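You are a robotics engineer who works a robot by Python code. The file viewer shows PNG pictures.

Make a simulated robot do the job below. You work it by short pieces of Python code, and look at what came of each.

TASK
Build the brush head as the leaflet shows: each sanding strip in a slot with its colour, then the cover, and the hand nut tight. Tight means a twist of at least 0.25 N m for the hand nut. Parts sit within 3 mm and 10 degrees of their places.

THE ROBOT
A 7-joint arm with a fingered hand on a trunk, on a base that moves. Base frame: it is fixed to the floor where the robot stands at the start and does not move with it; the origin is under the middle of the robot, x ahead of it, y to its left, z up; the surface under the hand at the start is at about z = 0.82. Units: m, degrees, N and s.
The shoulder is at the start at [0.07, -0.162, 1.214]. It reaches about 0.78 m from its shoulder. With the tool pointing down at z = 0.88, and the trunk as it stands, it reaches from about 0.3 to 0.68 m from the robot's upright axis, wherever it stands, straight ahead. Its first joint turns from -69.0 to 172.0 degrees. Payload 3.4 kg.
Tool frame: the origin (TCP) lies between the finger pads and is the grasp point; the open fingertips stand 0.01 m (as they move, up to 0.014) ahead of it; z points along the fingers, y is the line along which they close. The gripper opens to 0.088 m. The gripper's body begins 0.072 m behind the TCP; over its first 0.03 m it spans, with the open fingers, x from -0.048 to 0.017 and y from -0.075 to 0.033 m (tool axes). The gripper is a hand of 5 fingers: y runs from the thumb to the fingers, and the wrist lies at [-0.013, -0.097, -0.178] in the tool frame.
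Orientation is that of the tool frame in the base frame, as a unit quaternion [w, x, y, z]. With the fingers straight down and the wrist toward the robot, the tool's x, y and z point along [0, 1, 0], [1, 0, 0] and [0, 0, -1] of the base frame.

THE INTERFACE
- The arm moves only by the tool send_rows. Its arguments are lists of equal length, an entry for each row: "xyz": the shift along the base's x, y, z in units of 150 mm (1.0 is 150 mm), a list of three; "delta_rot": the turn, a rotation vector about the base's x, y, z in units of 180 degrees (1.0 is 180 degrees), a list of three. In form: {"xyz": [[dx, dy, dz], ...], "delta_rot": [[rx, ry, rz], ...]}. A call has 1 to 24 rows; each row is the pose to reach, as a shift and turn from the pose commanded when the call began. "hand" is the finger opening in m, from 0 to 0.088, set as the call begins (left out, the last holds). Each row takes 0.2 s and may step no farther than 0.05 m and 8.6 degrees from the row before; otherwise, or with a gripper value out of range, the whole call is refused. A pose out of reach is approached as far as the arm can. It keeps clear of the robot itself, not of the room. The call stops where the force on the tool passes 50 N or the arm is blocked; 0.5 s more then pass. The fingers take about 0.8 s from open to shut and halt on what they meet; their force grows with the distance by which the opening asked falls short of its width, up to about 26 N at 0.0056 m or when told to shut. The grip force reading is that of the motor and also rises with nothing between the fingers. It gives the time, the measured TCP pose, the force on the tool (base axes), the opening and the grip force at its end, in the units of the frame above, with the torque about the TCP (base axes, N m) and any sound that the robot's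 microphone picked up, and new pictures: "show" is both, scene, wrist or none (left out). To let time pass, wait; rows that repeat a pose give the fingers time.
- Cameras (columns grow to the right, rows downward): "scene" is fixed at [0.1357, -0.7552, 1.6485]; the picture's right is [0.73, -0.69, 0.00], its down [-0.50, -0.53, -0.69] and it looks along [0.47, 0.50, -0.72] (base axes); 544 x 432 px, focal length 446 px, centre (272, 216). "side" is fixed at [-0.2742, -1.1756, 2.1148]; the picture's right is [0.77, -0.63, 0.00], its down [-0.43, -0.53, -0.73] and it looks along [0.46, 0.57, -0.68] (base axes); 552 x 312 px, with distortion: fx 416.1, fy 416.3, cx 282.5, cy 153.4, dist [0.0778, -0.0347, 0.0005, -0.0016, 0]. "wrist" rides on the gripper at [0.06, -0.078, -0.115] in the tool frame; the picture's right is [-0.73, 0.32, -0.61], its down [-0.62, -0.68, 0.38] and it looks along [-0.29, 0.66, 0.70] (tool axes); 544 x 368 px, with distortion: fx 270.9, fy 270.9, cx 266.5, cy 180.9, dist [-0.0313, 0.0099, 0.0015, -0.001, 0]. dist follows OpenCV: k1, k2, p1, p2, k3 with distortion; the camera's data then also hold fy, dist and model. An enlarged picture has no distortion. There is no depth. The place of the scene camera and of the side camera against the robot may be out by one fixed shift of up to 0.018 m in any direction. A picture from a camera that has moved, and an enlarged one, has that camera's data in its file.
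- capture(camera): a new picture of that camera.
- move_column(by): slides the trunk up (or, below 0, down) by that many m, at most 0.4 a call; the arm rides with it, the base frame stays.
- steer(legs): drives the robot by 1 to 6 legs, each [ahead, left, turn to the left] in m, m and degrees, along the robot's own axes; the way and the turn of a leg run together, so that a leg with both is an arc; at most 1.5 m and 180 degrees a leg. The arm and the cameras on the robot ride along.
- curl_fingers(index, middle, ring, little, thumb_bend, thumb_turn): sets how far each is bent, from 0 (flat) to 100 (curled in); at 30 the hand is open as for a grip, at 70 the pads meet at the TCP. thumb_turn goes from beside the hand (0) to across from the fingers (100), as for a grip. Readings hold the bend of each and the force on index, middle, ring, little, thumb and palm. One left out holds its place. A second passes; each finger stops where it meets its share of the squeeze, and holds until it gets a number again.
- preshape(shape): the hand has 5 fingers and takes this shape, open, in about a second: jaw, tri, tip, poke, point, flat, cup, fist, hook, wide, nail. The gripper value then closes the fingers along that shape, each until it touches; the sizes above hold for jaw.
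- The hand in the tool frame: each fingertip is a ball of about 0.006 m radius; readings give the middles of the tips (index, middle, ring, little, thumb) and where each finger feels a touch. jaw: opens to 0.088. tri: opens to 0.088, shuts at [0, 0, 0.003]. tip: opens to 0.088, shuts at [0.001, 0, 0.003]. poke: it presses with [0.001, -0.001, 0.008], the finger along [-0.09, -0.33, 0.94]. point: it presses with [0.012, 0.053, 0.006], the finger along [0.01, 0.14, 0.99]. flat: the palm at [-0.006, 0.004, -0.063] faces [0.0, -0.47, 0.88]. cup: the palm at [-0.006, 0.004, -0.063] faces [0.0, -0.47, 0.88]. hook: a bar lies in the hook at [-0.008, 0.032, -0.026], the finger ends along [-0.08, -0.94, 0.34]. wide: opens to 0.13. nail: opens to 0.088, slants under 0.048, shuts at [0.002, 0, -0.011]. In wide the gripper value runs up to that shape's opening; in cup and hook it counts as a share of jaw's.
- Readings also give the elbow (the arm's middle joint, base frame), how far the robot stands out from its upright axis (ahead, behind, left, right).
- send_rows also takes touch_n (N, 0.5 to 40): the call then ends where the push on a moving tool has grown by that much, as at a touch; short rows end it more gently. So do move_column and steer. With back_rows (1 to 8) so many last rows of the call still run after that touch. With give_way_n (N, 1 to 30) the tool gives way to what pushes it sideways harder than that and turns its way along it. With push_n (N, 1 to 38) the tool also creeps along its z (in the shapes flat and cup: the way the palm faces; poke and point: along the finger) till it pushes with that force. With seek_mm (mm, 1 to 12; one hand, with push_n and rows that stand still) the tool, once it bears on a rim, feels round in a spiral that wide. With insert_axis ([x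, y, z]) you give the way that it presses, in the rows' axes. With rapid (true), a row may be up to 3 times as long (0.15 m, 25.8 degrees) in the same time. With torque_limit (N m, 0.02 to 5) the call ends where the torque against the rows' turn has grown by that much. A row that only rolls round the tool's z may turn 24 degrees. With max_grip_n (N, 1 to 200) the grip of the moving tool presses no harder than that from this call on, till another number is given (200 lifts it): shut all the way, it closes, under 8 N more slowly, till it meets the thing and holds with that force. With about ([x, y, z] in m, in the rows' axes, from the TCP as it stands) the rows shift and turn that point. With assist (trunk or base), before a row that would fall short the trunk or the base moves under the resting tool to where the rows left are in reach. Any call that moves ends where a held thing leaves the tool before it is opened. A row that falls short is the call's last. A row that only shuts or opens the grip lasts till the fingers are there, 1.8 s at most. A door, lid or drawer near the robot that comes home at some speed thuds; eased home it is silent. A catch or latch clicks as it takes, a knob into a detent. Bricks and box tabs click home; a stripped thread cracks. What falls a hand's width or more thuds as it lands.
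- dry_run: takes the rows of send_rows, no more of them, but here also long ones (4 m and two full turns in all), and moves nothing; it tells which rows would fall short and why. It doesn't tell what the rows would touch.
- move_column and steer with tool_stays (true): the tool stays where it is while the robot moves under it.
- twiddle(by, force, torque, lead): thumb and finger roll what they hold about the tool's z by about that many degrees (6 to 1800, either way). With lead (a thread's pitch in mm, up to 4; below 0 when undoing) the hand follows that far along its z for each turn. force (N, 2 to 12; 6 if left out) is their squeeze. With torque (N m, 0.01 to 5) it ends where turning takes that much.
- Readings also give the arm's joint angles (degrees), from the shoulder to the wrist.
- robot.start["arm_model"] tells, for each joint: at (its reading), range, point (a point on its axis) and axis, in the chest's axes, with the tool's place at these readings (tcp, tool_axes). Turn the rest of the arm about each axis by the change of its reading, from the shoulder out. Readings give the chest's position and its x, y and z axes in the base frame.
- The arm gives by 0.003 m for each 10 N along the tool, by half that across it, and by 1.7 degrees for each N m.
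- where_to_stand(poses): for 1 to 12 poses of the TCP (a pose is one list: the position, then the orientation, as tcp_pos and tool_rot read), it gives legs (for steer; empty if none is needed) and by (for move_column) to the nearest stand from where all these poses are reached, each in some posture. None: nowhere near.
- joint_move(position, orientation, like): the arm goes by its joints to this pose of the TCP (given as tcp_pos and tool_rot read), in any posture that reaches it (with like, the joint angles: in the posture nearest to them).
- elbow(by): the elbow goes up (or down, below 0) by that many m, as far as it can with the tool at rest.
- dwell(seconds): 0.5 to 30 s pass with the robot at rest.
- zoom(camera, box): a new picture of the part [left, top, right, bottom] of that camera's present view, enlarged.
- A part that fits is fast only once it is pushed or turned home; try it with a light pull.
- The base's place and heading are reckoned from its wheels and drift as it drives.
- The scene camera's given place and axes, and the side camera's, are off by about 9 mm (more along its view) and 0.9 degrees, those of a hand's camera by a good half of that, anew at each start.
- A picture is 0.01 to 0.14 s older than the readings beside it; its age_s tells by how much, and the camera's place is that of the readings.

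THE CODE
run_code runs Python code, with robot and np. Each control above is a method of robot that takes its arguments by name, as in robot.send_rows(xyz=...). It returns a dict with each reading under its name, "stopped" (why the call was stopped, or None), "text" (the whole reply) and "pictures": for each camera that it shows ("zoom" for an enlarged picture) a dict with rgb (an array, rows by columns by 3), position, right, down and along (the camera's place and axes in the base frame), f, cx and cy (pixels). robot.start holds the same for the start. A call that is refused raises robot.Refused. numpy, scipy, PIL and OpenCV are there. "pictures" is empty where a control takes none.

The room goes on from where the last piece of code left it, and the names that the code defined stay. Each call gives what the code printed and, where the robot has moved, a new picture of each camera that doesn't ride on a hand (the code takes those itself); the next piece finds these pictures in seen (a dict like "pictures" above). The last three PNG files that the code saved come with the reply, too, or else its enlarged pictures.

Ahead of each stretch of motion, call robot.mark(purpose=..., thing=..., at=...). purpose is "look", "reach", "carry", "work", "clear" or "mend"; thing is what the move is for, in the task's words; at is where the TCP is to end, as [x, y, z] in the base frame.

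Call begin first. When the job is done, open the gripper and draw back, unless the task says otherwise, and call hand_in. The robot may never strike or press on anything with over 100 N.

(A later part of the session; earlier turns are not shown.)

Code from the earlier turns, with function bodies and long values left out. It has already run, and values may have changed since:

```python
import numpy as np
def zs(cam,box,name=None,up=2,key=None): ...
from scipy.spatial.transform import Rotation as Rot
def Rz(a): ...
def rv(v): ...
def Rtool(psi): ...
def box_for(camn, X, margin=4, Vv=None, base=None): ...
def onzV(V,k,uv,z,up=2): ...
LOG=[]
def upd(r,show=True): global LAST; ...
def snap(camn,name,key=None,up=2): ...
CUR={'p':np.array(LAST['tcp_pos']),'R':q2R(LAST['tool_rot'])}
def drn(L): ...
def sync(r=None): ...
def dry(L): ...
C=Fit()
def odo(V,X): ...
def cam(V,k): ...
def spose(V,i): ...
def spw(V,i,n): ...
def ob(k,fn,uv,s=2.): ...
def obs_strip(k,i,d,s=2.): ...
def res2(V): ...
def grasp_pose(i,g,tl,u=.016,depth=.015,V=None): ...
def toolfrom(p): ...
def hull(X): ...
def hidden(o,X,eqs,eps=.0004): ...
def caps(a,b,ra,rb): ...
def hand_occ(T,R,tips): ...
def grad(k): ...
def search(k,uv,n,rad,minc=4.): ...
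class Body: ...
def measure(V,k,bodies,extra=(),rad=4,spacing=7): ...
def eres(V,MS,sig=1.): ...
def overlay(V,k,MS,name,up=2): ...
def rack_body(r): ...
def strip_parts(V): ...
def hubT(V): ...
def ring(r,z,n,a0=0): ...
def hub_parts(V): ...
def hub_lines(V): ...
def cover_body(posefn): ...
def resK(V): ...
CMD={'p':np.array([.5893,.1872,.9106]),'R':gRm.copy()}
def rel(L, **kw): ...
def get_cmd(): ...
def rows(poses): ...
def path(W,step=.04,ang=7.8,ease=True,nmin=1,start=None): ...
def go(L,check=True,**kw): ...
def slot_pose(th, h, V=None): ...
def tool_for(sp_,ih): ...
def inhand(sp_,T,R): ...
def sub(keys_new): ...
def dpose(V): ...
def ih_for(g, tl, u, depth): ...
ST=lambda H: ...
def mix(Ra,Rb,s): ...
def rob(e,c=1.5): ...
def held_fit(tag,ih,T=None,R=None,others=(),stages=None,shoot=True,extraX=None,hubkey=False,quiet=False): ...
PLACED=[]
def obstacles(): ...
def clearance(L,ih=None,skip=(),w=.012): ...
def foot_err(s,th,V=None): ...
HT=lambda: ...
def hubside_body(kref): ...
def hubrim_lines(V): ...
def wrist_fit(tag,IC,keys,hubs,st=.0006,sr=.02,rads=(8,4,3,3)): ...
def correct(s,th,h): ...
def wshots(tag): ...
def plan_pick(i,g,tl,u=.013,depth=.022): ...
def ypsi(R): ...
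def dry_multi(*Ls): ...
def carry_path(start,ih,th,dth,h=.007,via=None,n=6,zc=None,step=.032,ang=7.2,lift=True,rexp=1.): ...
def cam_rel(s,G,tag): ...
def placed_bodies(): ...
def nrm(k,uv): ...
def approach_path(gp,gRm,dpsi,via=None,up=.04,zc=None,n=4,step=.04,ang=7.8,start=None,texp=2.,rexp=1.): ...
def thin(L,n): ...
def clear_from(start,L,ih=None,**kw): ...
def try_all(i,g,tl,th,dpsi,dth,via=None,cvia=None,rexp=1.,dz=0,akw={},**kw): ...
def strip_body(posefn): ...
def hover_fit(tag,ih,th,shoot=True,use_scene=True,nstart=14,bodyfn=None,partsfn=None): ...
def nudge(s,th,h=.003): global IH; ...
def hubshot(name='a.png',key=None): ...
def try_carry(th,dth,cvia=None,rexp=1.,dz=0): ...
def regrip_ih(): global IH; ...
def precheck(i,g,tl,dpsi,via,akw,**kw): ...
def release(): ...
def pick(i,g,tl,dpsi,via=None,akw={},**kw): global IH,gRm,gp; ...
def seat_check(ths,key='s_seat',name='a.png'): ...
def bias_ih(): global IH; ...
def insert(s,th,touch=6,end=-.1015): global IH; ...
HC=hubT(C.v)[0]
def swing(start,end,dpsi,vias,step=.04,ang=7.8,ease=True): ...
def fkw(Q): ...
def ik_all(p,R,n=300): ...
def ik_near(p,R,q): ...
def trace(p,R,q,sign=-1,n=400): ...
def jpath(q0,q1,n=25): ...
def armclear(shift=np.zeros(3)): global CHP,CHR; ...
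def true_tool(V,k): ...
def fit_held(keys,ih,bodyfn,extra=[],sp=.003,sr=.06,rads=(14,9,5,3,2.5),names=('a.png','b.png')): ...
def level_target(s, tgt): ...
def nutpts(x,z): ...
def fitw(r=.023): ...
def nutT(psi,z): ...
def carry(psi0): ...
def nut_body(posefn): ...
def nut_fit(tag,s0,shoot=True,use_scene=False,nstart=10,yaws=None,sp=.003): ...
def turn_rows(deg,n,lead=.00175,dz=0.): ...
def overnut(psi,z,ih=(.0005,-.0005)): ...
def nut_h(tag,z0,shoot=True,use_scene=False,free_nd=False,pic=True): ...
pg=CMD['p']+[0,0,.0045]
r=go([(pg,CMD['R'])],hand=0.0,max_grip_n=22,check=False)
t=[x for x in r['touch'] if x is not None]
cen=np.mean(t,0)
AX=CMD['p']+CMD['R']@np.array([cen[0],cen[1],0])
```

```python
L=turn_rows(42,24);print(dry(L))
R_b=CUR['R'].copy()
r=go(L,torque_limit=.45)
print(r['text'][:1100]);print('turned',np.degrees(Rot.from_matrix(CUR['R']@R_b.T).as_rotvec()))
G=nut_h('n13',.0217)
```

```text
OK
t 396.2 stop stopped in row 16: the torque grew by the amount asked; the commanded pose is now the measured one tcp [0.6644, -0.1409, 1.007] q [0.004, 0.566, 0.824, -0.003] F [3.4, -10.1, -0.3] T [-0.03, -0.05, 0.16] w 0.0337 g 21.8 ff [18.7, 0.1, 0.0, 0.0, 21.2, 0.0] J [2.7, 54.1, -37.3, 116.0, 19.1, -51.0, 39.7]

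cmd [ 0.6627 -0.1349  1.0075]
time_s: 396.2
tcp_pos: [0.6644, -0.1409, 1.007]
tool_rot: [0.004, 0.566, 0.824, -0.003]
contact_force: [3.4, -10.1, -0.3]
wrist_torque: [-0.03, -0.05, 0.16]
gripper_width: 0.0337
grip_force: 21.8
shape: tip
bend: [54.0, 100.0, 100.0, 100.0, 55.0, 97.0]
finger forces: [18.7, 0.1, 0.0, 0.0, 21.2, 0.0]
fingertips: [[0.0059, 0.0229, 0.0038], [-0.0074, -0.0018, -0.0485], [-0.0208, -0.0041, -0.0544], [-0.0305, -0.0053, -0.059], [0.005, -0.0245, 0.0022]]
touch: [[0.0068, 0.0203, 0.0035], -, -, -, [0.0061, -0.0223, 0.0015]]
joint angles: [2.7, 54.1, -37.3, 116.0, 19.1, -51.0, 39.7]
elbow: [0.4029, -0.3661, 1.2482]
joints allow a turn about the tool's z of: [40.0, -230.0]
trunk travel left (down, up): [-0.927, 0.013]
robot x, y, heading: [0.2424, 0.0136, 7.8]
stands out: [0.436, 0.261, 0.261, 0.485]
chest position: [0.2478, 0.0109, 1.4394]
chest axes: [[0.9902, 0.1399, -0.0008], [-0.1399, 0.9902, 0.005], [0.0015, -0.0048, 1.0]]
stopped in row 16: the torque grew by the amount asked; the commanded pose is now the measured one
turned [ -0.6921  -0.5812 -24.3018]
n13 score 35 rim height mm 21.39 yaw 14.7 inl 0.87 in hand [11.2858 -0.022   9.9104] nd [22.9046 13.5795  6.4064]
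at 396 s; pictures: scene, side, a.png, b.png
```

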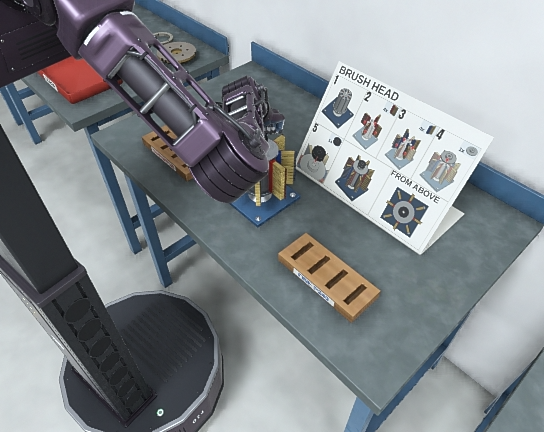

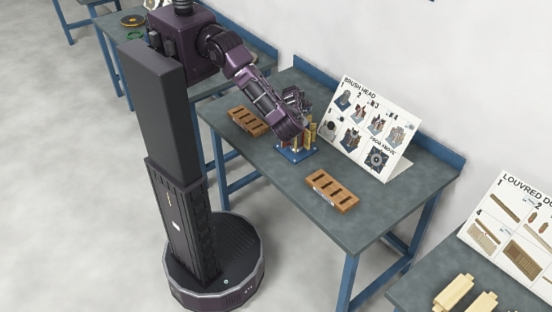

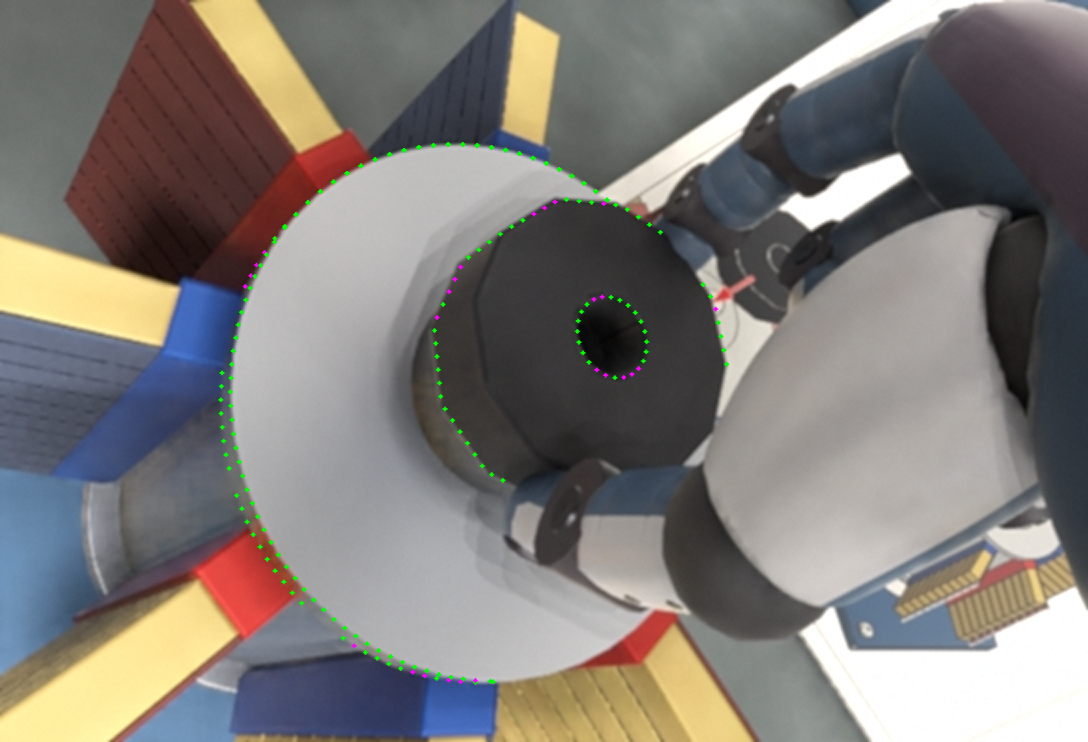

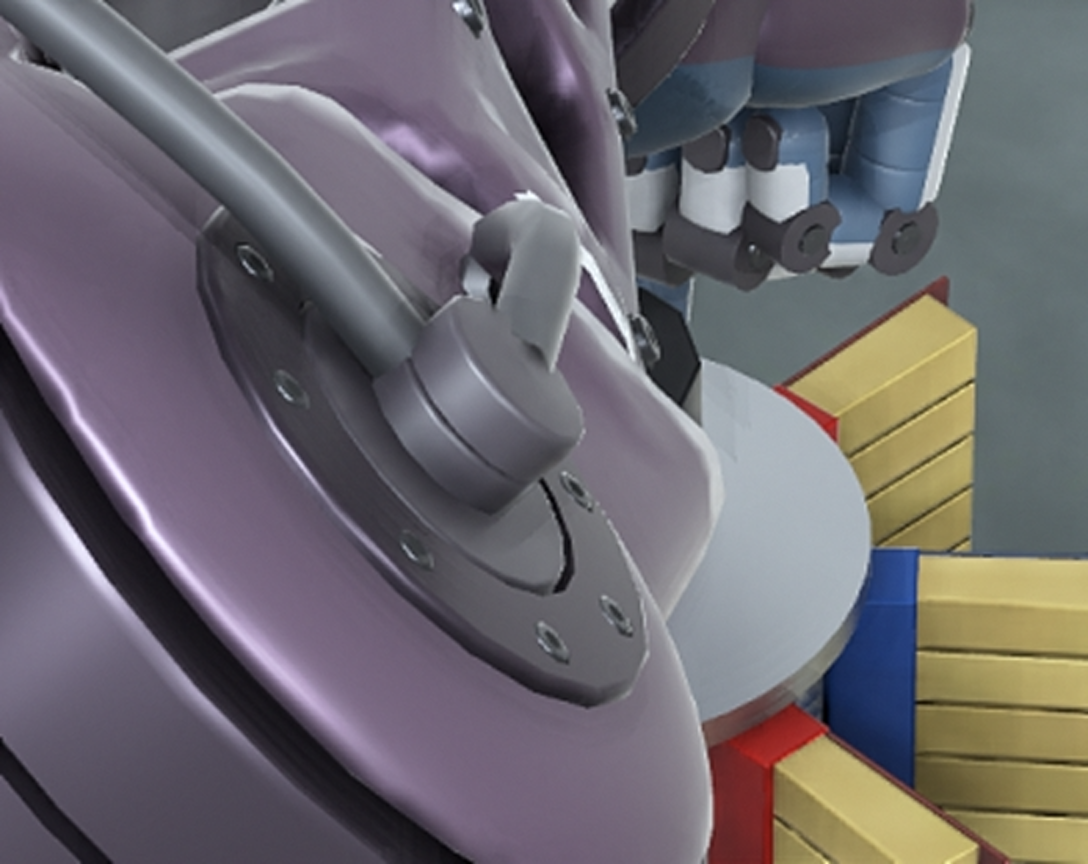

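```python
R_n=Rtool(59.7);AXc=np.array([0.6612,-0.1297])
gr=(np.r_[AXc,1.0075]-R_n@np.array([.0005,-.001,0]),R_n);up=(gr[0]+[0,0,.021],R_n)
robot.mark(purpose='mend',thing='hand nut',at=[float(a) for a in gr[0]])
r=go([(CMD['p'],CMD['R'])],hand=0.064,check=False)
print(r.get('touch'))
CMD['R']=CUR['R'].copy();CMD['p']=get_cmd();print(CMD['p'])
L=path([(np.r_[up[0][:2]*.8+CMD['p'][:2]*.2,1.020],mix(CMD['R'],R_n,.45)),up]);print(len(L),dry(L))
r=go(L)
r=upd(robot.preshape(shape='tri'));sync();print(r['fingertips'])
G=nut_h('n14',.0215)
```

```text
t 398.9 stop None tcp [0.6653, -0.1412, 1.0061] q [0.004, 0.559, 0.829, -0.003] F [-0.1, -0.3, -0.1] T [-0.03, -0.03, 0.01] w 0.0661 g 0.1 ff [0.0, 0.1, 0.1, 0.0, 0.0, 0.1] J [2.7, 55.0, -37.6, 115.3, 20.5, -49.1, 38.6]
None
[ 0.6629 -0.1348  1.0074]
6 OK
t 400.5 stop None tcp [0.6629, -0.1307, 1.0288] q [-0.001, 0.274, 0.962, 0.002] F [0.7, 0.4, -0.1] T [0.0, 0.0, -0.02] w 0.0661 g 0.1 ff [0.1, 0.0, 0.1, 0.0, 0.0, 0.0] J [22.7, 64.5, -56.1, 109.5, 64.2, -35.1, -13.2]
t 401.4 stop None tcp [0.6627, -0.1305, 1.0288] q [-0.003, 0.274, 0.962, 0.002] F [1.2, -0.3, 0.3] T [0.01, 0.0, -0.01] w 0.0791 g 0.0 ff [0.0, 0.0, 0.0, 0.0, 0.1, 0.0] J [22.7, 64.5, -56.1, 109.5, 64.2, -35.1, -13.1]
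[[0.0059, 0.0465, 0.003], [-0.0083, 0.0446, 0.0046], [-0.0212, -0.006, -0.046], [-0.0295, -0.0076, -0.0521], [-0.0003, -0.0505, 0.0012]]
n14 score 31 rim height mm 22.08 yaw 15.5 inl 0.82 in hand [-0.4567 -0.0859 30.6193] nd [22.9046 13.5795  6.4064]
at 402 s; pictures: scene, side, a.png, b.png
```

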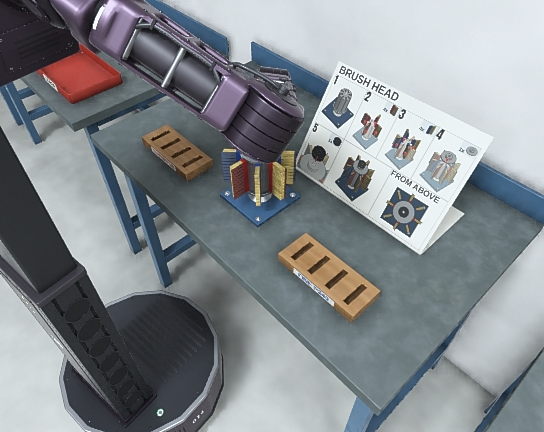

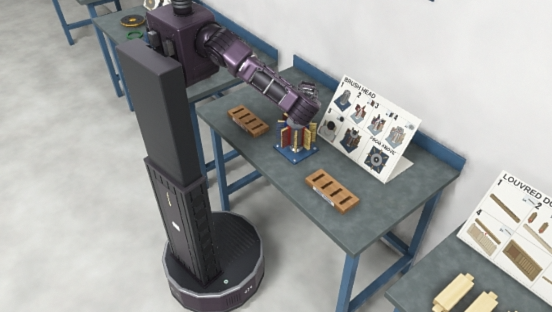

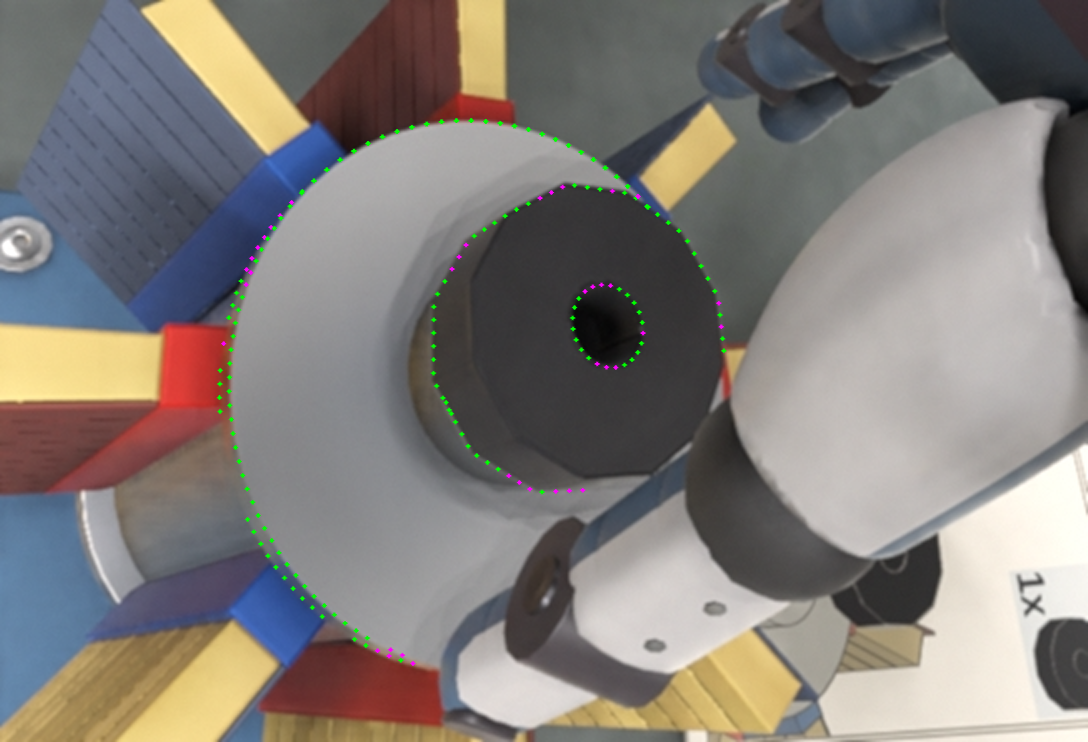

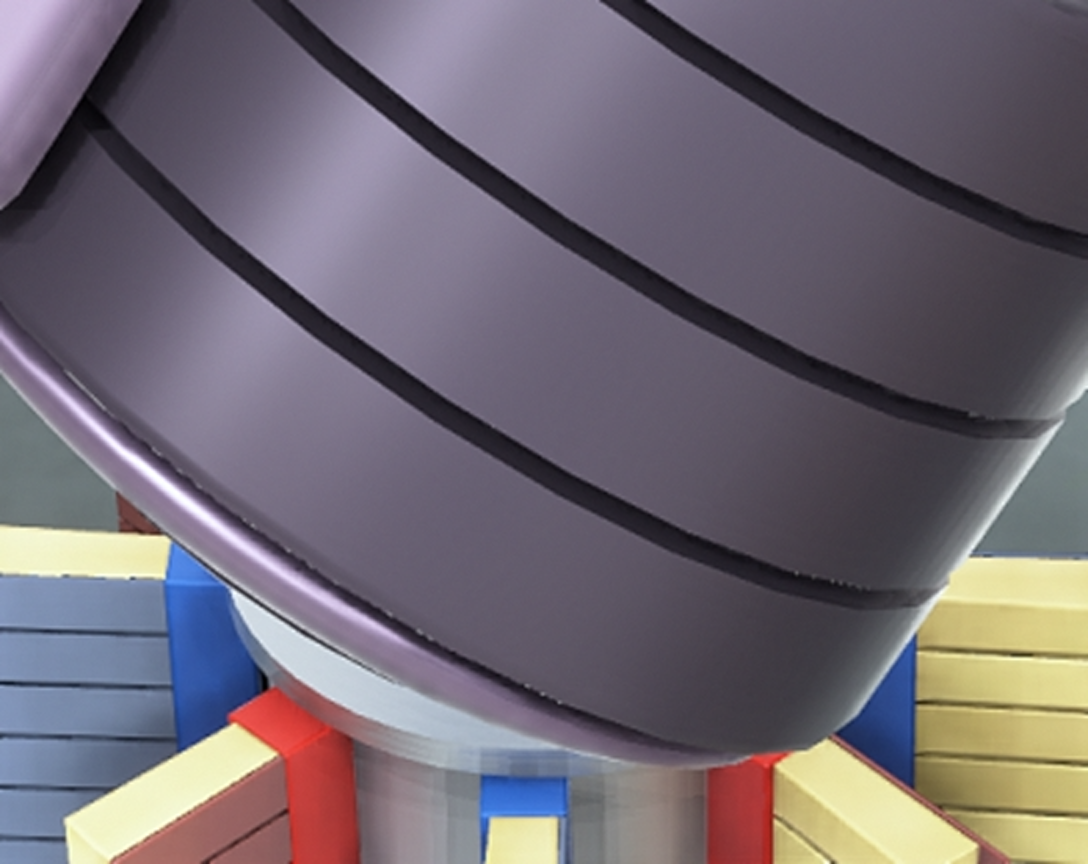

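```python
CMD['R']=CUR['R'].copy() if np.degrees(Rot.from_matrix(CMD['R']@CUR['R'].T).magnitude())>.7 else CMD['R']
pg=CMD['p']+[0,0,-.0205]+R_n@np.array([-.0007,.0007,0])
robot.mark(purpose='work',thing='hand nut',at=[float(a) for a in pg])
r=go([(CMD['p']+(pg-CMD['p'])*f,R_n) for f in(.35,.8,1)],hand=0.056)
r=go([(pg,R_n)],hand=0.0,max_grip_n=22,check=False)
print(r['fingertips'],r.get('touch'))
G=nut_h('n15',.0217)
```

```text
t 402.7 stop None tcp [0.6642, -0.1295, 1.008] q [0.002, 0.262, 0.965, 0.0] F [-0.4, -0.6, -0.7] T [0.01, 0.0, -0.02] w 0.0563 g 0.0 ff [0.1, 0.1, 0.1, 0.1, 0.0, 0.0] J [22.5, 62.2, -57.5, 105.4, 65.7, -33.4, -18.0]
t 404.1 stop None tcp [0.6643, -0.13, 1.0077] q [0.002, 0.262, 0.965, 0.0] F [0.5, -0.5, 0.8] T [0.01, -0.01, -0.04] w 0.0371 g 22.0 ff [8.3, 7.9, 0.0, 0.0, 16.4, 0.0] J [22.5, 62.2, -57.5, 105.4, 65.7, -33.4, -18.0]
[[0.0073, 0.0237, 0.0031], [-0.0075, 0.023, 0.0029], [-0.021, -0.0062, -0.0482], [-0.0296, -0.0066, -0.0541], [0.0011, -0.0258, 0.0026]] [[0.0084, 0.0214, 0.0034], [-0.0067, 0.0191, 0.003], None, None, [-0.0004, -0.0231, 0.0017]]
n15 score 23 rim height mm 21.9 yaw 14.0 inl 0.81 in hand [ 1.1513 -1.6025 10.0364] nd [22.9046 13.5795  6.4064]
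at 404 s; pictures: scene, side, a.png, b.png
```

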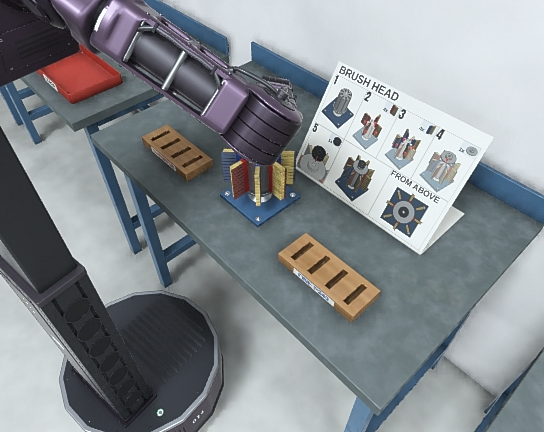

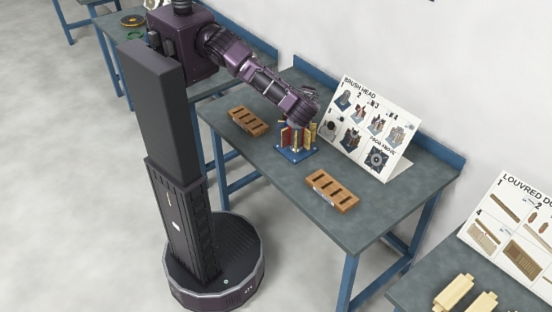

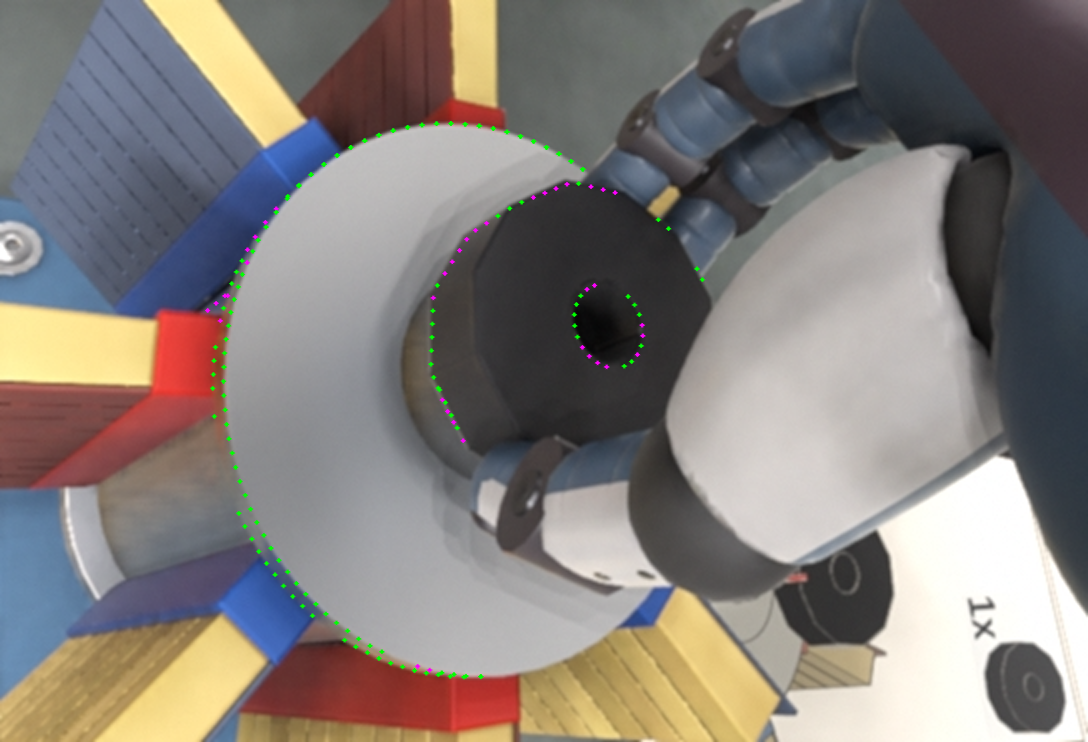

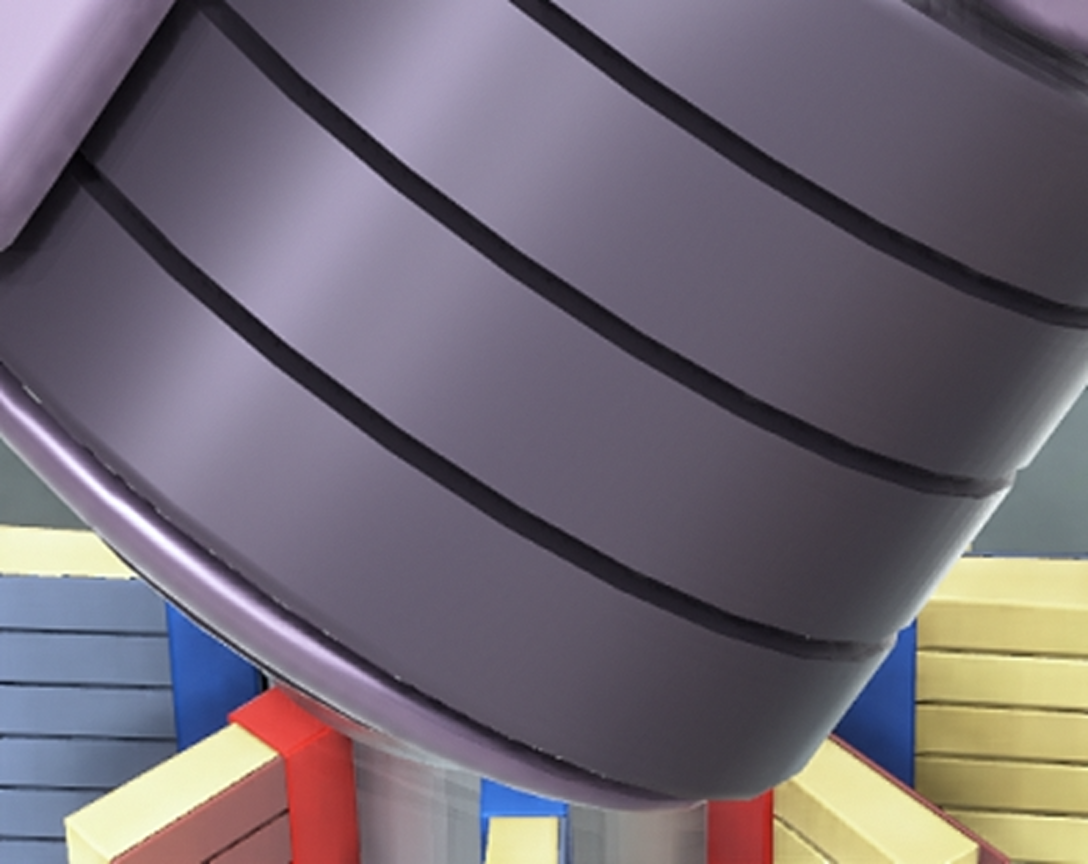

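```python
AX=CMD['p']+CMD['R']@np.array([.001,-.0012,0])
L=turn_rows(34,22);print(dry(L))
R_b=CUR['R'].copy()
r=go(L,torque_limit=.42)
print(r['text'][:700]);print('turned',np.degrees(Rot.from_matrix(CUR['R']@R_b.T).as_rotvec()),[k for k in r if k not in('pictures','text')])
G=nut_h('n16',.0217)
```

```text
OK
t 409.3 stop stopped in row 14: the torque grew by the amount asked; the commanded pose is now the measured one tcp [0.6665, -0.1337, 1.0073] q [0.006, 0.412, 0.911, -0.005] F [2.4, -3.4, 1.3] T [0.01, -0.01, 0.41] w 0.029 g 22.1 ff [13.3, 6.8, 0.0, 0.1, 22.1, 0.0] J [11.9, 59.6, -46.8, 111.2, 38.7, -39.1, 15.2]

cmd [ 0.6655 -0.1324  1.0078]
time_s: 409.3
tcp_pos: [0.6665, -0.1337, 1.0073]
tool_rot: [0.006, 0.412, 0.911, -0.005]
contact_force: [2.4, -3.4, 1.3]
wrist_torque: [0.01, -0.01, 0.41]
gripper_width: 0.029
grip_force: 22.1
shape: tri
bend: [54.0, 58.0, 100.0, 100.0, 60.0, 100.0]
finger forces: [13.3, 6.8, 0.0, 0.1, 22.1, 0.0]
fingertips: [[0.0084, 0.023, 0.0036], [-0.0081, 0.019, 0.0024], [-0.0214, -0.0039, -0.0554], [-0.0305, -0.0048, -0.0588], [-0.0006, -0.0246, 0.0018]]
touch: [[0.0086, 0.02, 0.0021], [-0.0063, 0.016, 0.0027], -, -, [0.0, -0.0224, 0.0025]]
joint angles: [11.9, 59.6, -46.8, 111.2, 38.7, -39.1, 15.2]
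elbow: [0.427, -0.3774, 1.2751]
joints allow a turn about the tool's z of: [60.0, -210.0]
trunk travel l
turned [ -0.6415  -0.3059 -18.2909] ['stopped', 'time_s', 'tcp_pos', 'tool_rot', 'contact_force', 'wrist_torque', 'gripper_width', 'grip_force', 'shape', 'bend', 'finger forces', 'fingertips', 'touch', 'joint angles', 'elbow', "joints allow a turn about the tool's z of", 'trunk travel left (down, up)', 'robot x, y, heading', 'stands out', 'chest position', 'chest axes', 'stopped in row 14']
n16 score 25 rim height mm 21.55 yaw 14.6 inl 0.85 in hand [ 4.8053 -1.4765 10.1511] nd [22.9046 13.5795  6.4064]
at 409 s; pictures: scene, side, a.png, b.png
```

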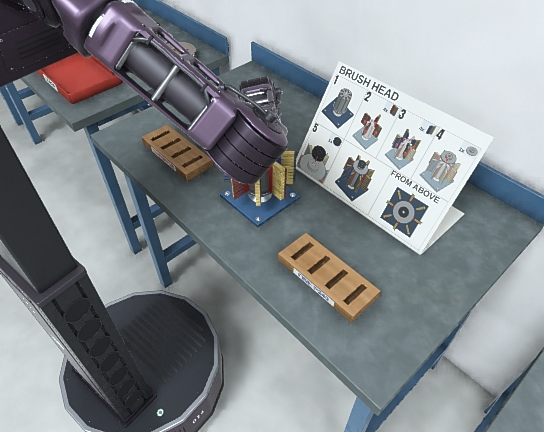

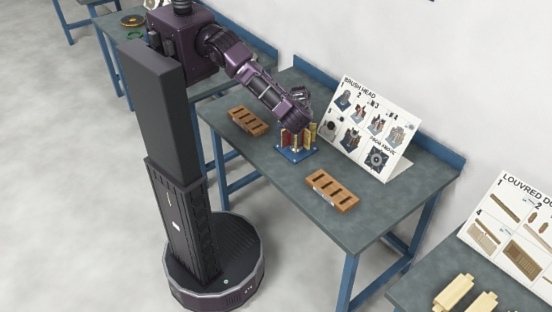

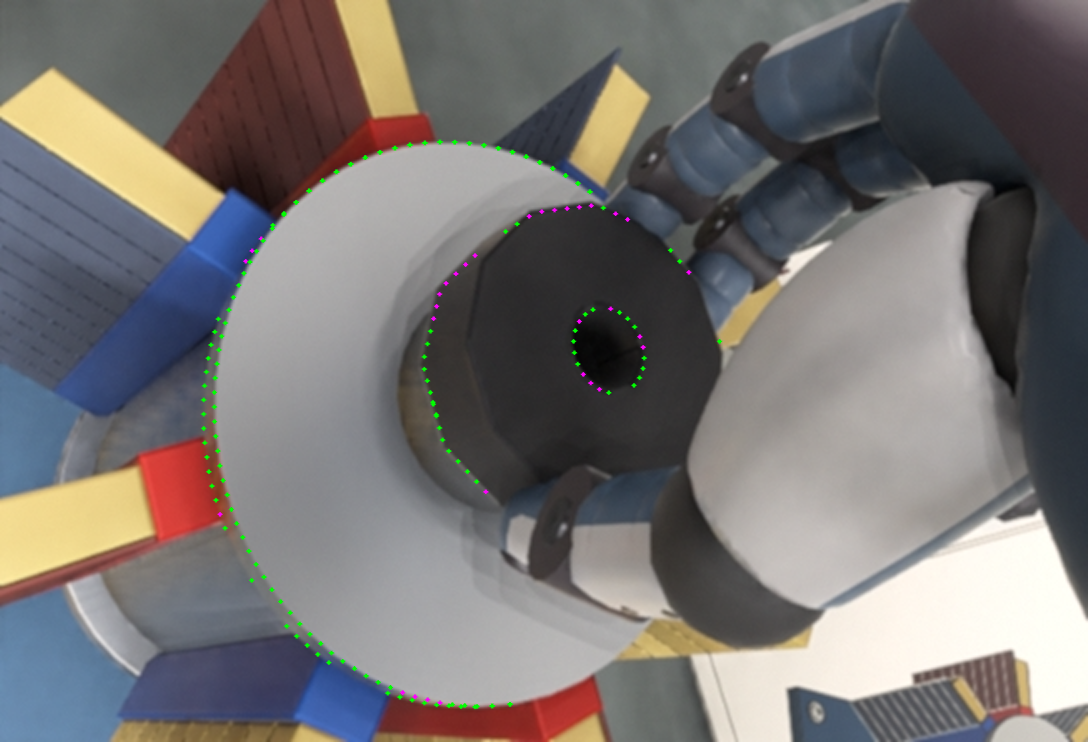

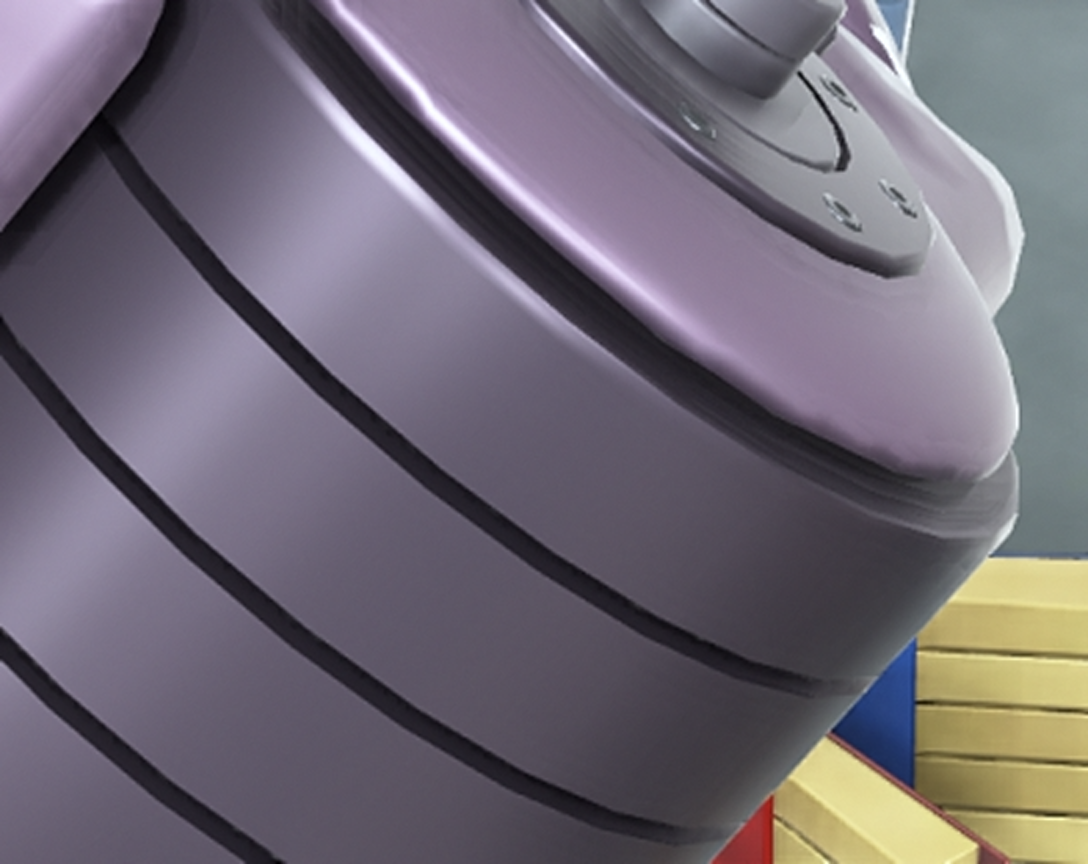

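```python
end=np.array([0.60,0.03,1.14])
robot.mark(purpose='clear',thing='hand nut',at=[float(a) for a in end])
r=go([(CMD['p'],CMD['R'])],hand=0.07,check=False)
print(r.get('touch'),r['finger forces'])
CMD['R']=CUR['R'].copy();CMD['p']=get_cmd();p=CMD['p']
L=path([(p+[0,0,.04],CMD['R']),(p+[-.012,.035,.09],mix(CMD['R'],Rtool(60),.3)),(end,Rtool(60))]);print(len(L),dry(L))
r=go(L)
X=np.r_[HC+ring(.10,-.16,8),HC+ring(.10,.04,8)]
zs('scene',box_for('scene',X,2,C.v),'a.png',key='s_fin')
X=np.r_[HC+ring(.055,-.01,8),HC+ring(.03,.04,8)]
zs('scene',box_for('scene',X,2,C.v),'b.png',key='s_fin2')
snap('wrist','c.png',key='wfin_h')
```

```text
t 410.8 stop None tcp [0.6647, -0.131, 1.0083] q [0.005, 0.418, 0.909, -0.004] F [-0.3, -0.7, 0.1] T [0.02, -0.01, -0.02] w 0.0709 g 0.0 ff [0.0, 0.0, 0.0, 0.0, 0.0, 0.0] J [11.5, 59.4, -46.4, 111.4, 38.0, -39.3, 16.2]
None [0.0, 0.0, 0.0, 0.0, 0.0, 0.0]
8 OK
t 412.9 stop None tcp [0.5999, 0.0282, 1.1404] q [0.002, 0.259, 0.966, -0.002] F [-0.1, -0.1, 0.3] T [0.02, -0.03, 0.04] w 0.071 g 0.0 ff [0.0, 0.0, 0.0, 0.1, 0.1, 0.0] J [36.9, 45.1, -60.1, 136.7, 41.2, -72.7, 24.9]
at 413 s; pictures: scene, side, a.png, b.png, c.png
```

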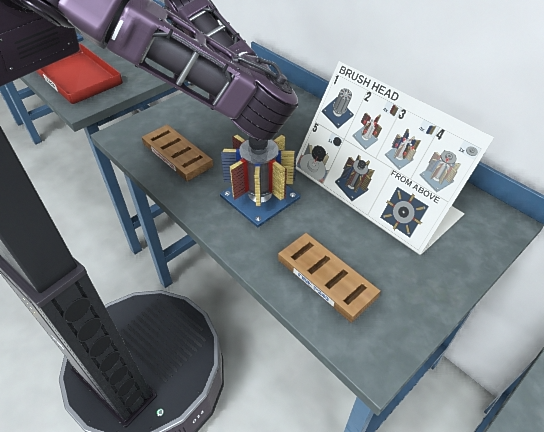

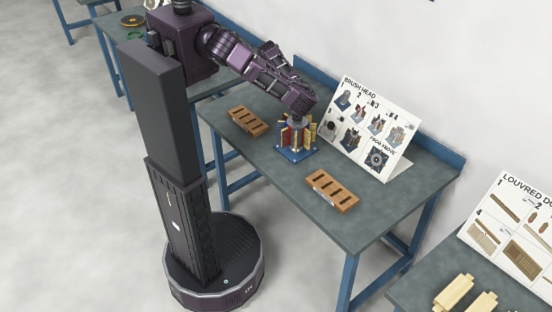

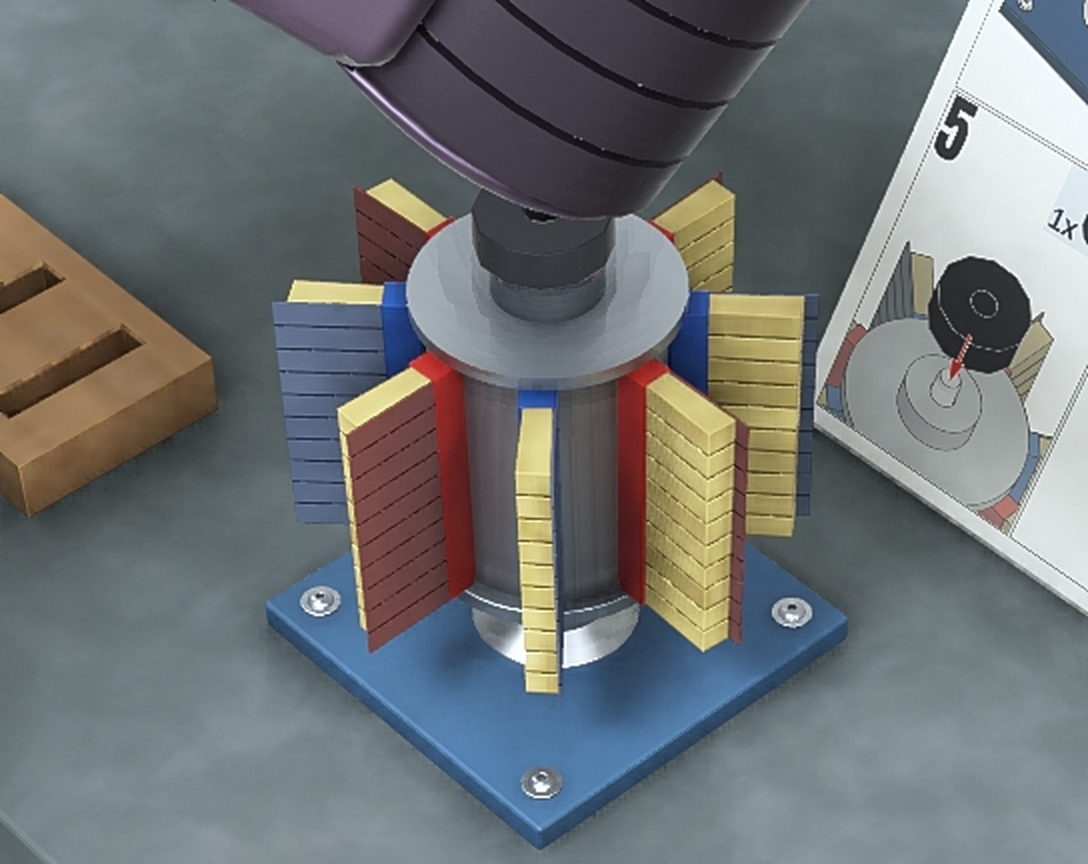

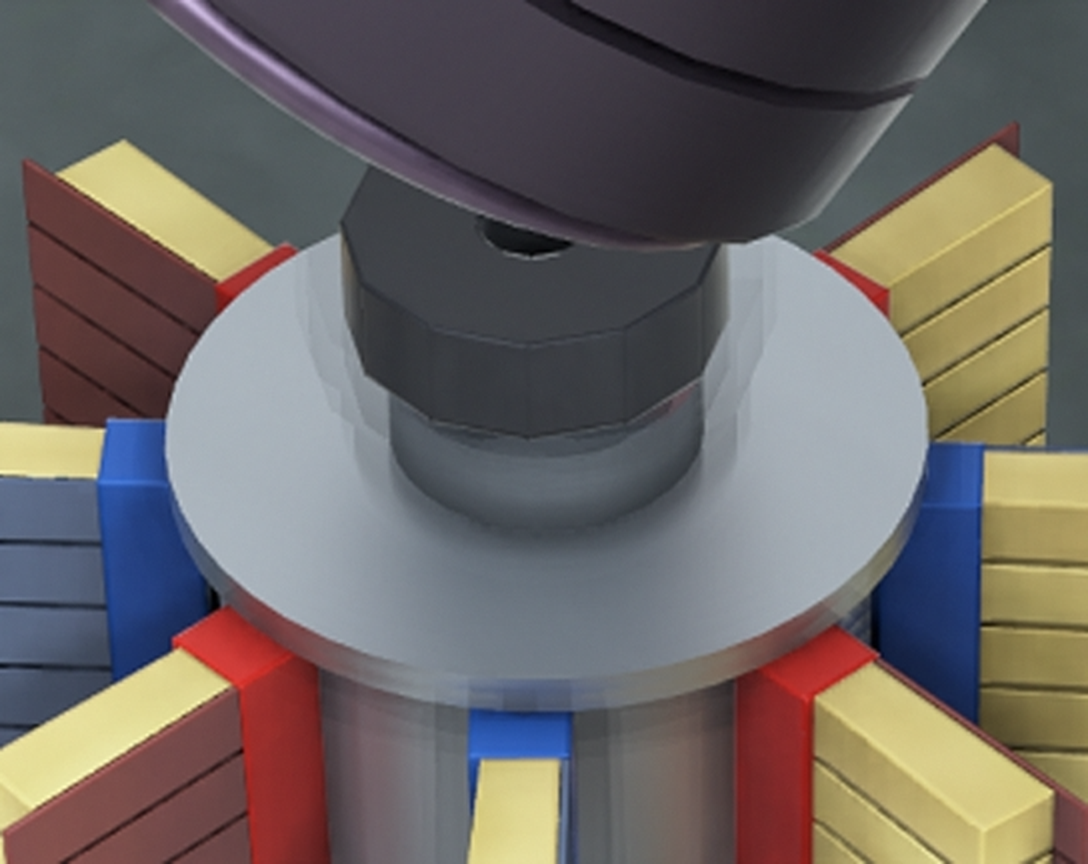

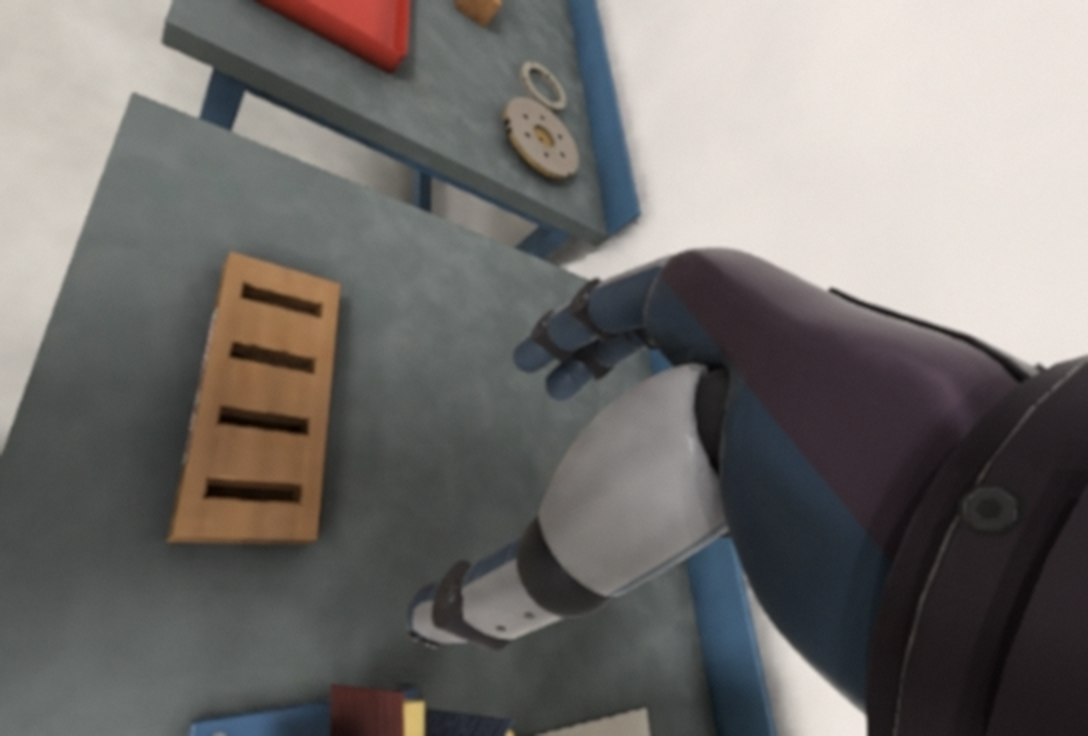

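```python
k='s_fin2'
G=sub({'cp':(HC,.002),'cr':([0,0,0],.03),'np':(HC+[0,0,.0217],[.0004,.0004,.003]),'ny':([np.radians(14.6)],[.2])})
CV=cover_body(lambda V:(V['cp'],rv(V['cr'])));NB=nut_body(lambda V:(V['np'],Rz(V['ny'][0])));pb=placed_bodies()
for rad in(6,4,3):
    MS=measure(G.v,k,[CV,NB]+pb,rad=rad,spacing=6)
    for m in MS:
        keep=~((m['uv'][:,1]<125)&(m['uv'][:,0]>170))
        for f in('I','J','T','uv','n','w'): m[f]=m[f][keep]
    G.solve(lambda V:rob(eres(V,MS),1)/2,keys=list(G.pr),loss='linear',nfev=8)
overlay(G.v,k,MS,'a.png')
print('cover mm',(G.v['cp']-HC)*1000,'tilt',np.degrees(G.v['cr'][:2]),'nut rim mm',(G.v['np']-HC)*1000,'yaw',np.degrees(G.v['ny']))
try: print(seat_check(PLACED))
except Exception as e: print('seat_check',e)
print([(l['time_s'],kk,l[kk]) for l in LOG for kk in l if 'sound' in kk or 'heard' in kk])
print('largest force read',max(np.linalg.norm(l['contact_force']) for l in LOG if 'contact_force' in l))
```

```text
cover mm [ 0.1421 -1.0919  0.5678] tilt [-0.0287 -0.1437] nut rim mm [-0.0537  0.0465 22.1185] yaw [16.7699]
180 radial,tang,up mm [ 0.3 -0.2 -0.7] yaw 0.9
90 radial,tang,up mm [ 0.2  0.3 -0.3] yaw 2.0
270 radial,tang,up mm [ 0.1  0.1 -1.3] yaw -0.3
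0 radial,tang,up mm [-0.3  0.2 -0.7] yaw 2.7
315 radial,tang,up mm [ 0.9 -0.1 -0.7] yaw -0.7
45 radial,tang,up mm [-0.  -0.  -0.8] yaw -0.3
135 radial,tang,up mm [ 0.6  0.1 -0.2] yaw -0.8
225 radial,tang,up mm [ 0.1 -1.6 -0.9] yaw 2.9
None
[(16.4, 'heard', 'thud')]
largest force read 10.661144403862092
at 413 s; pictures: a.png
```

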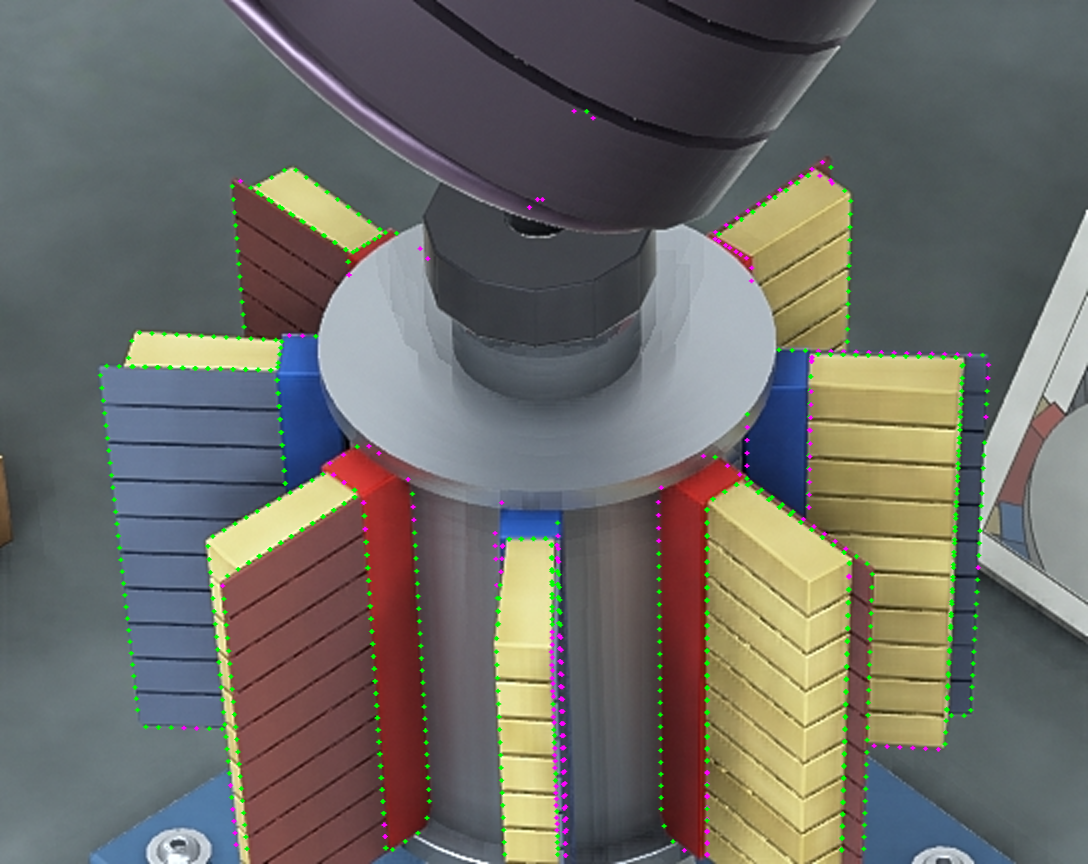

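Request:
hand_in()

```text
Handed in.
```

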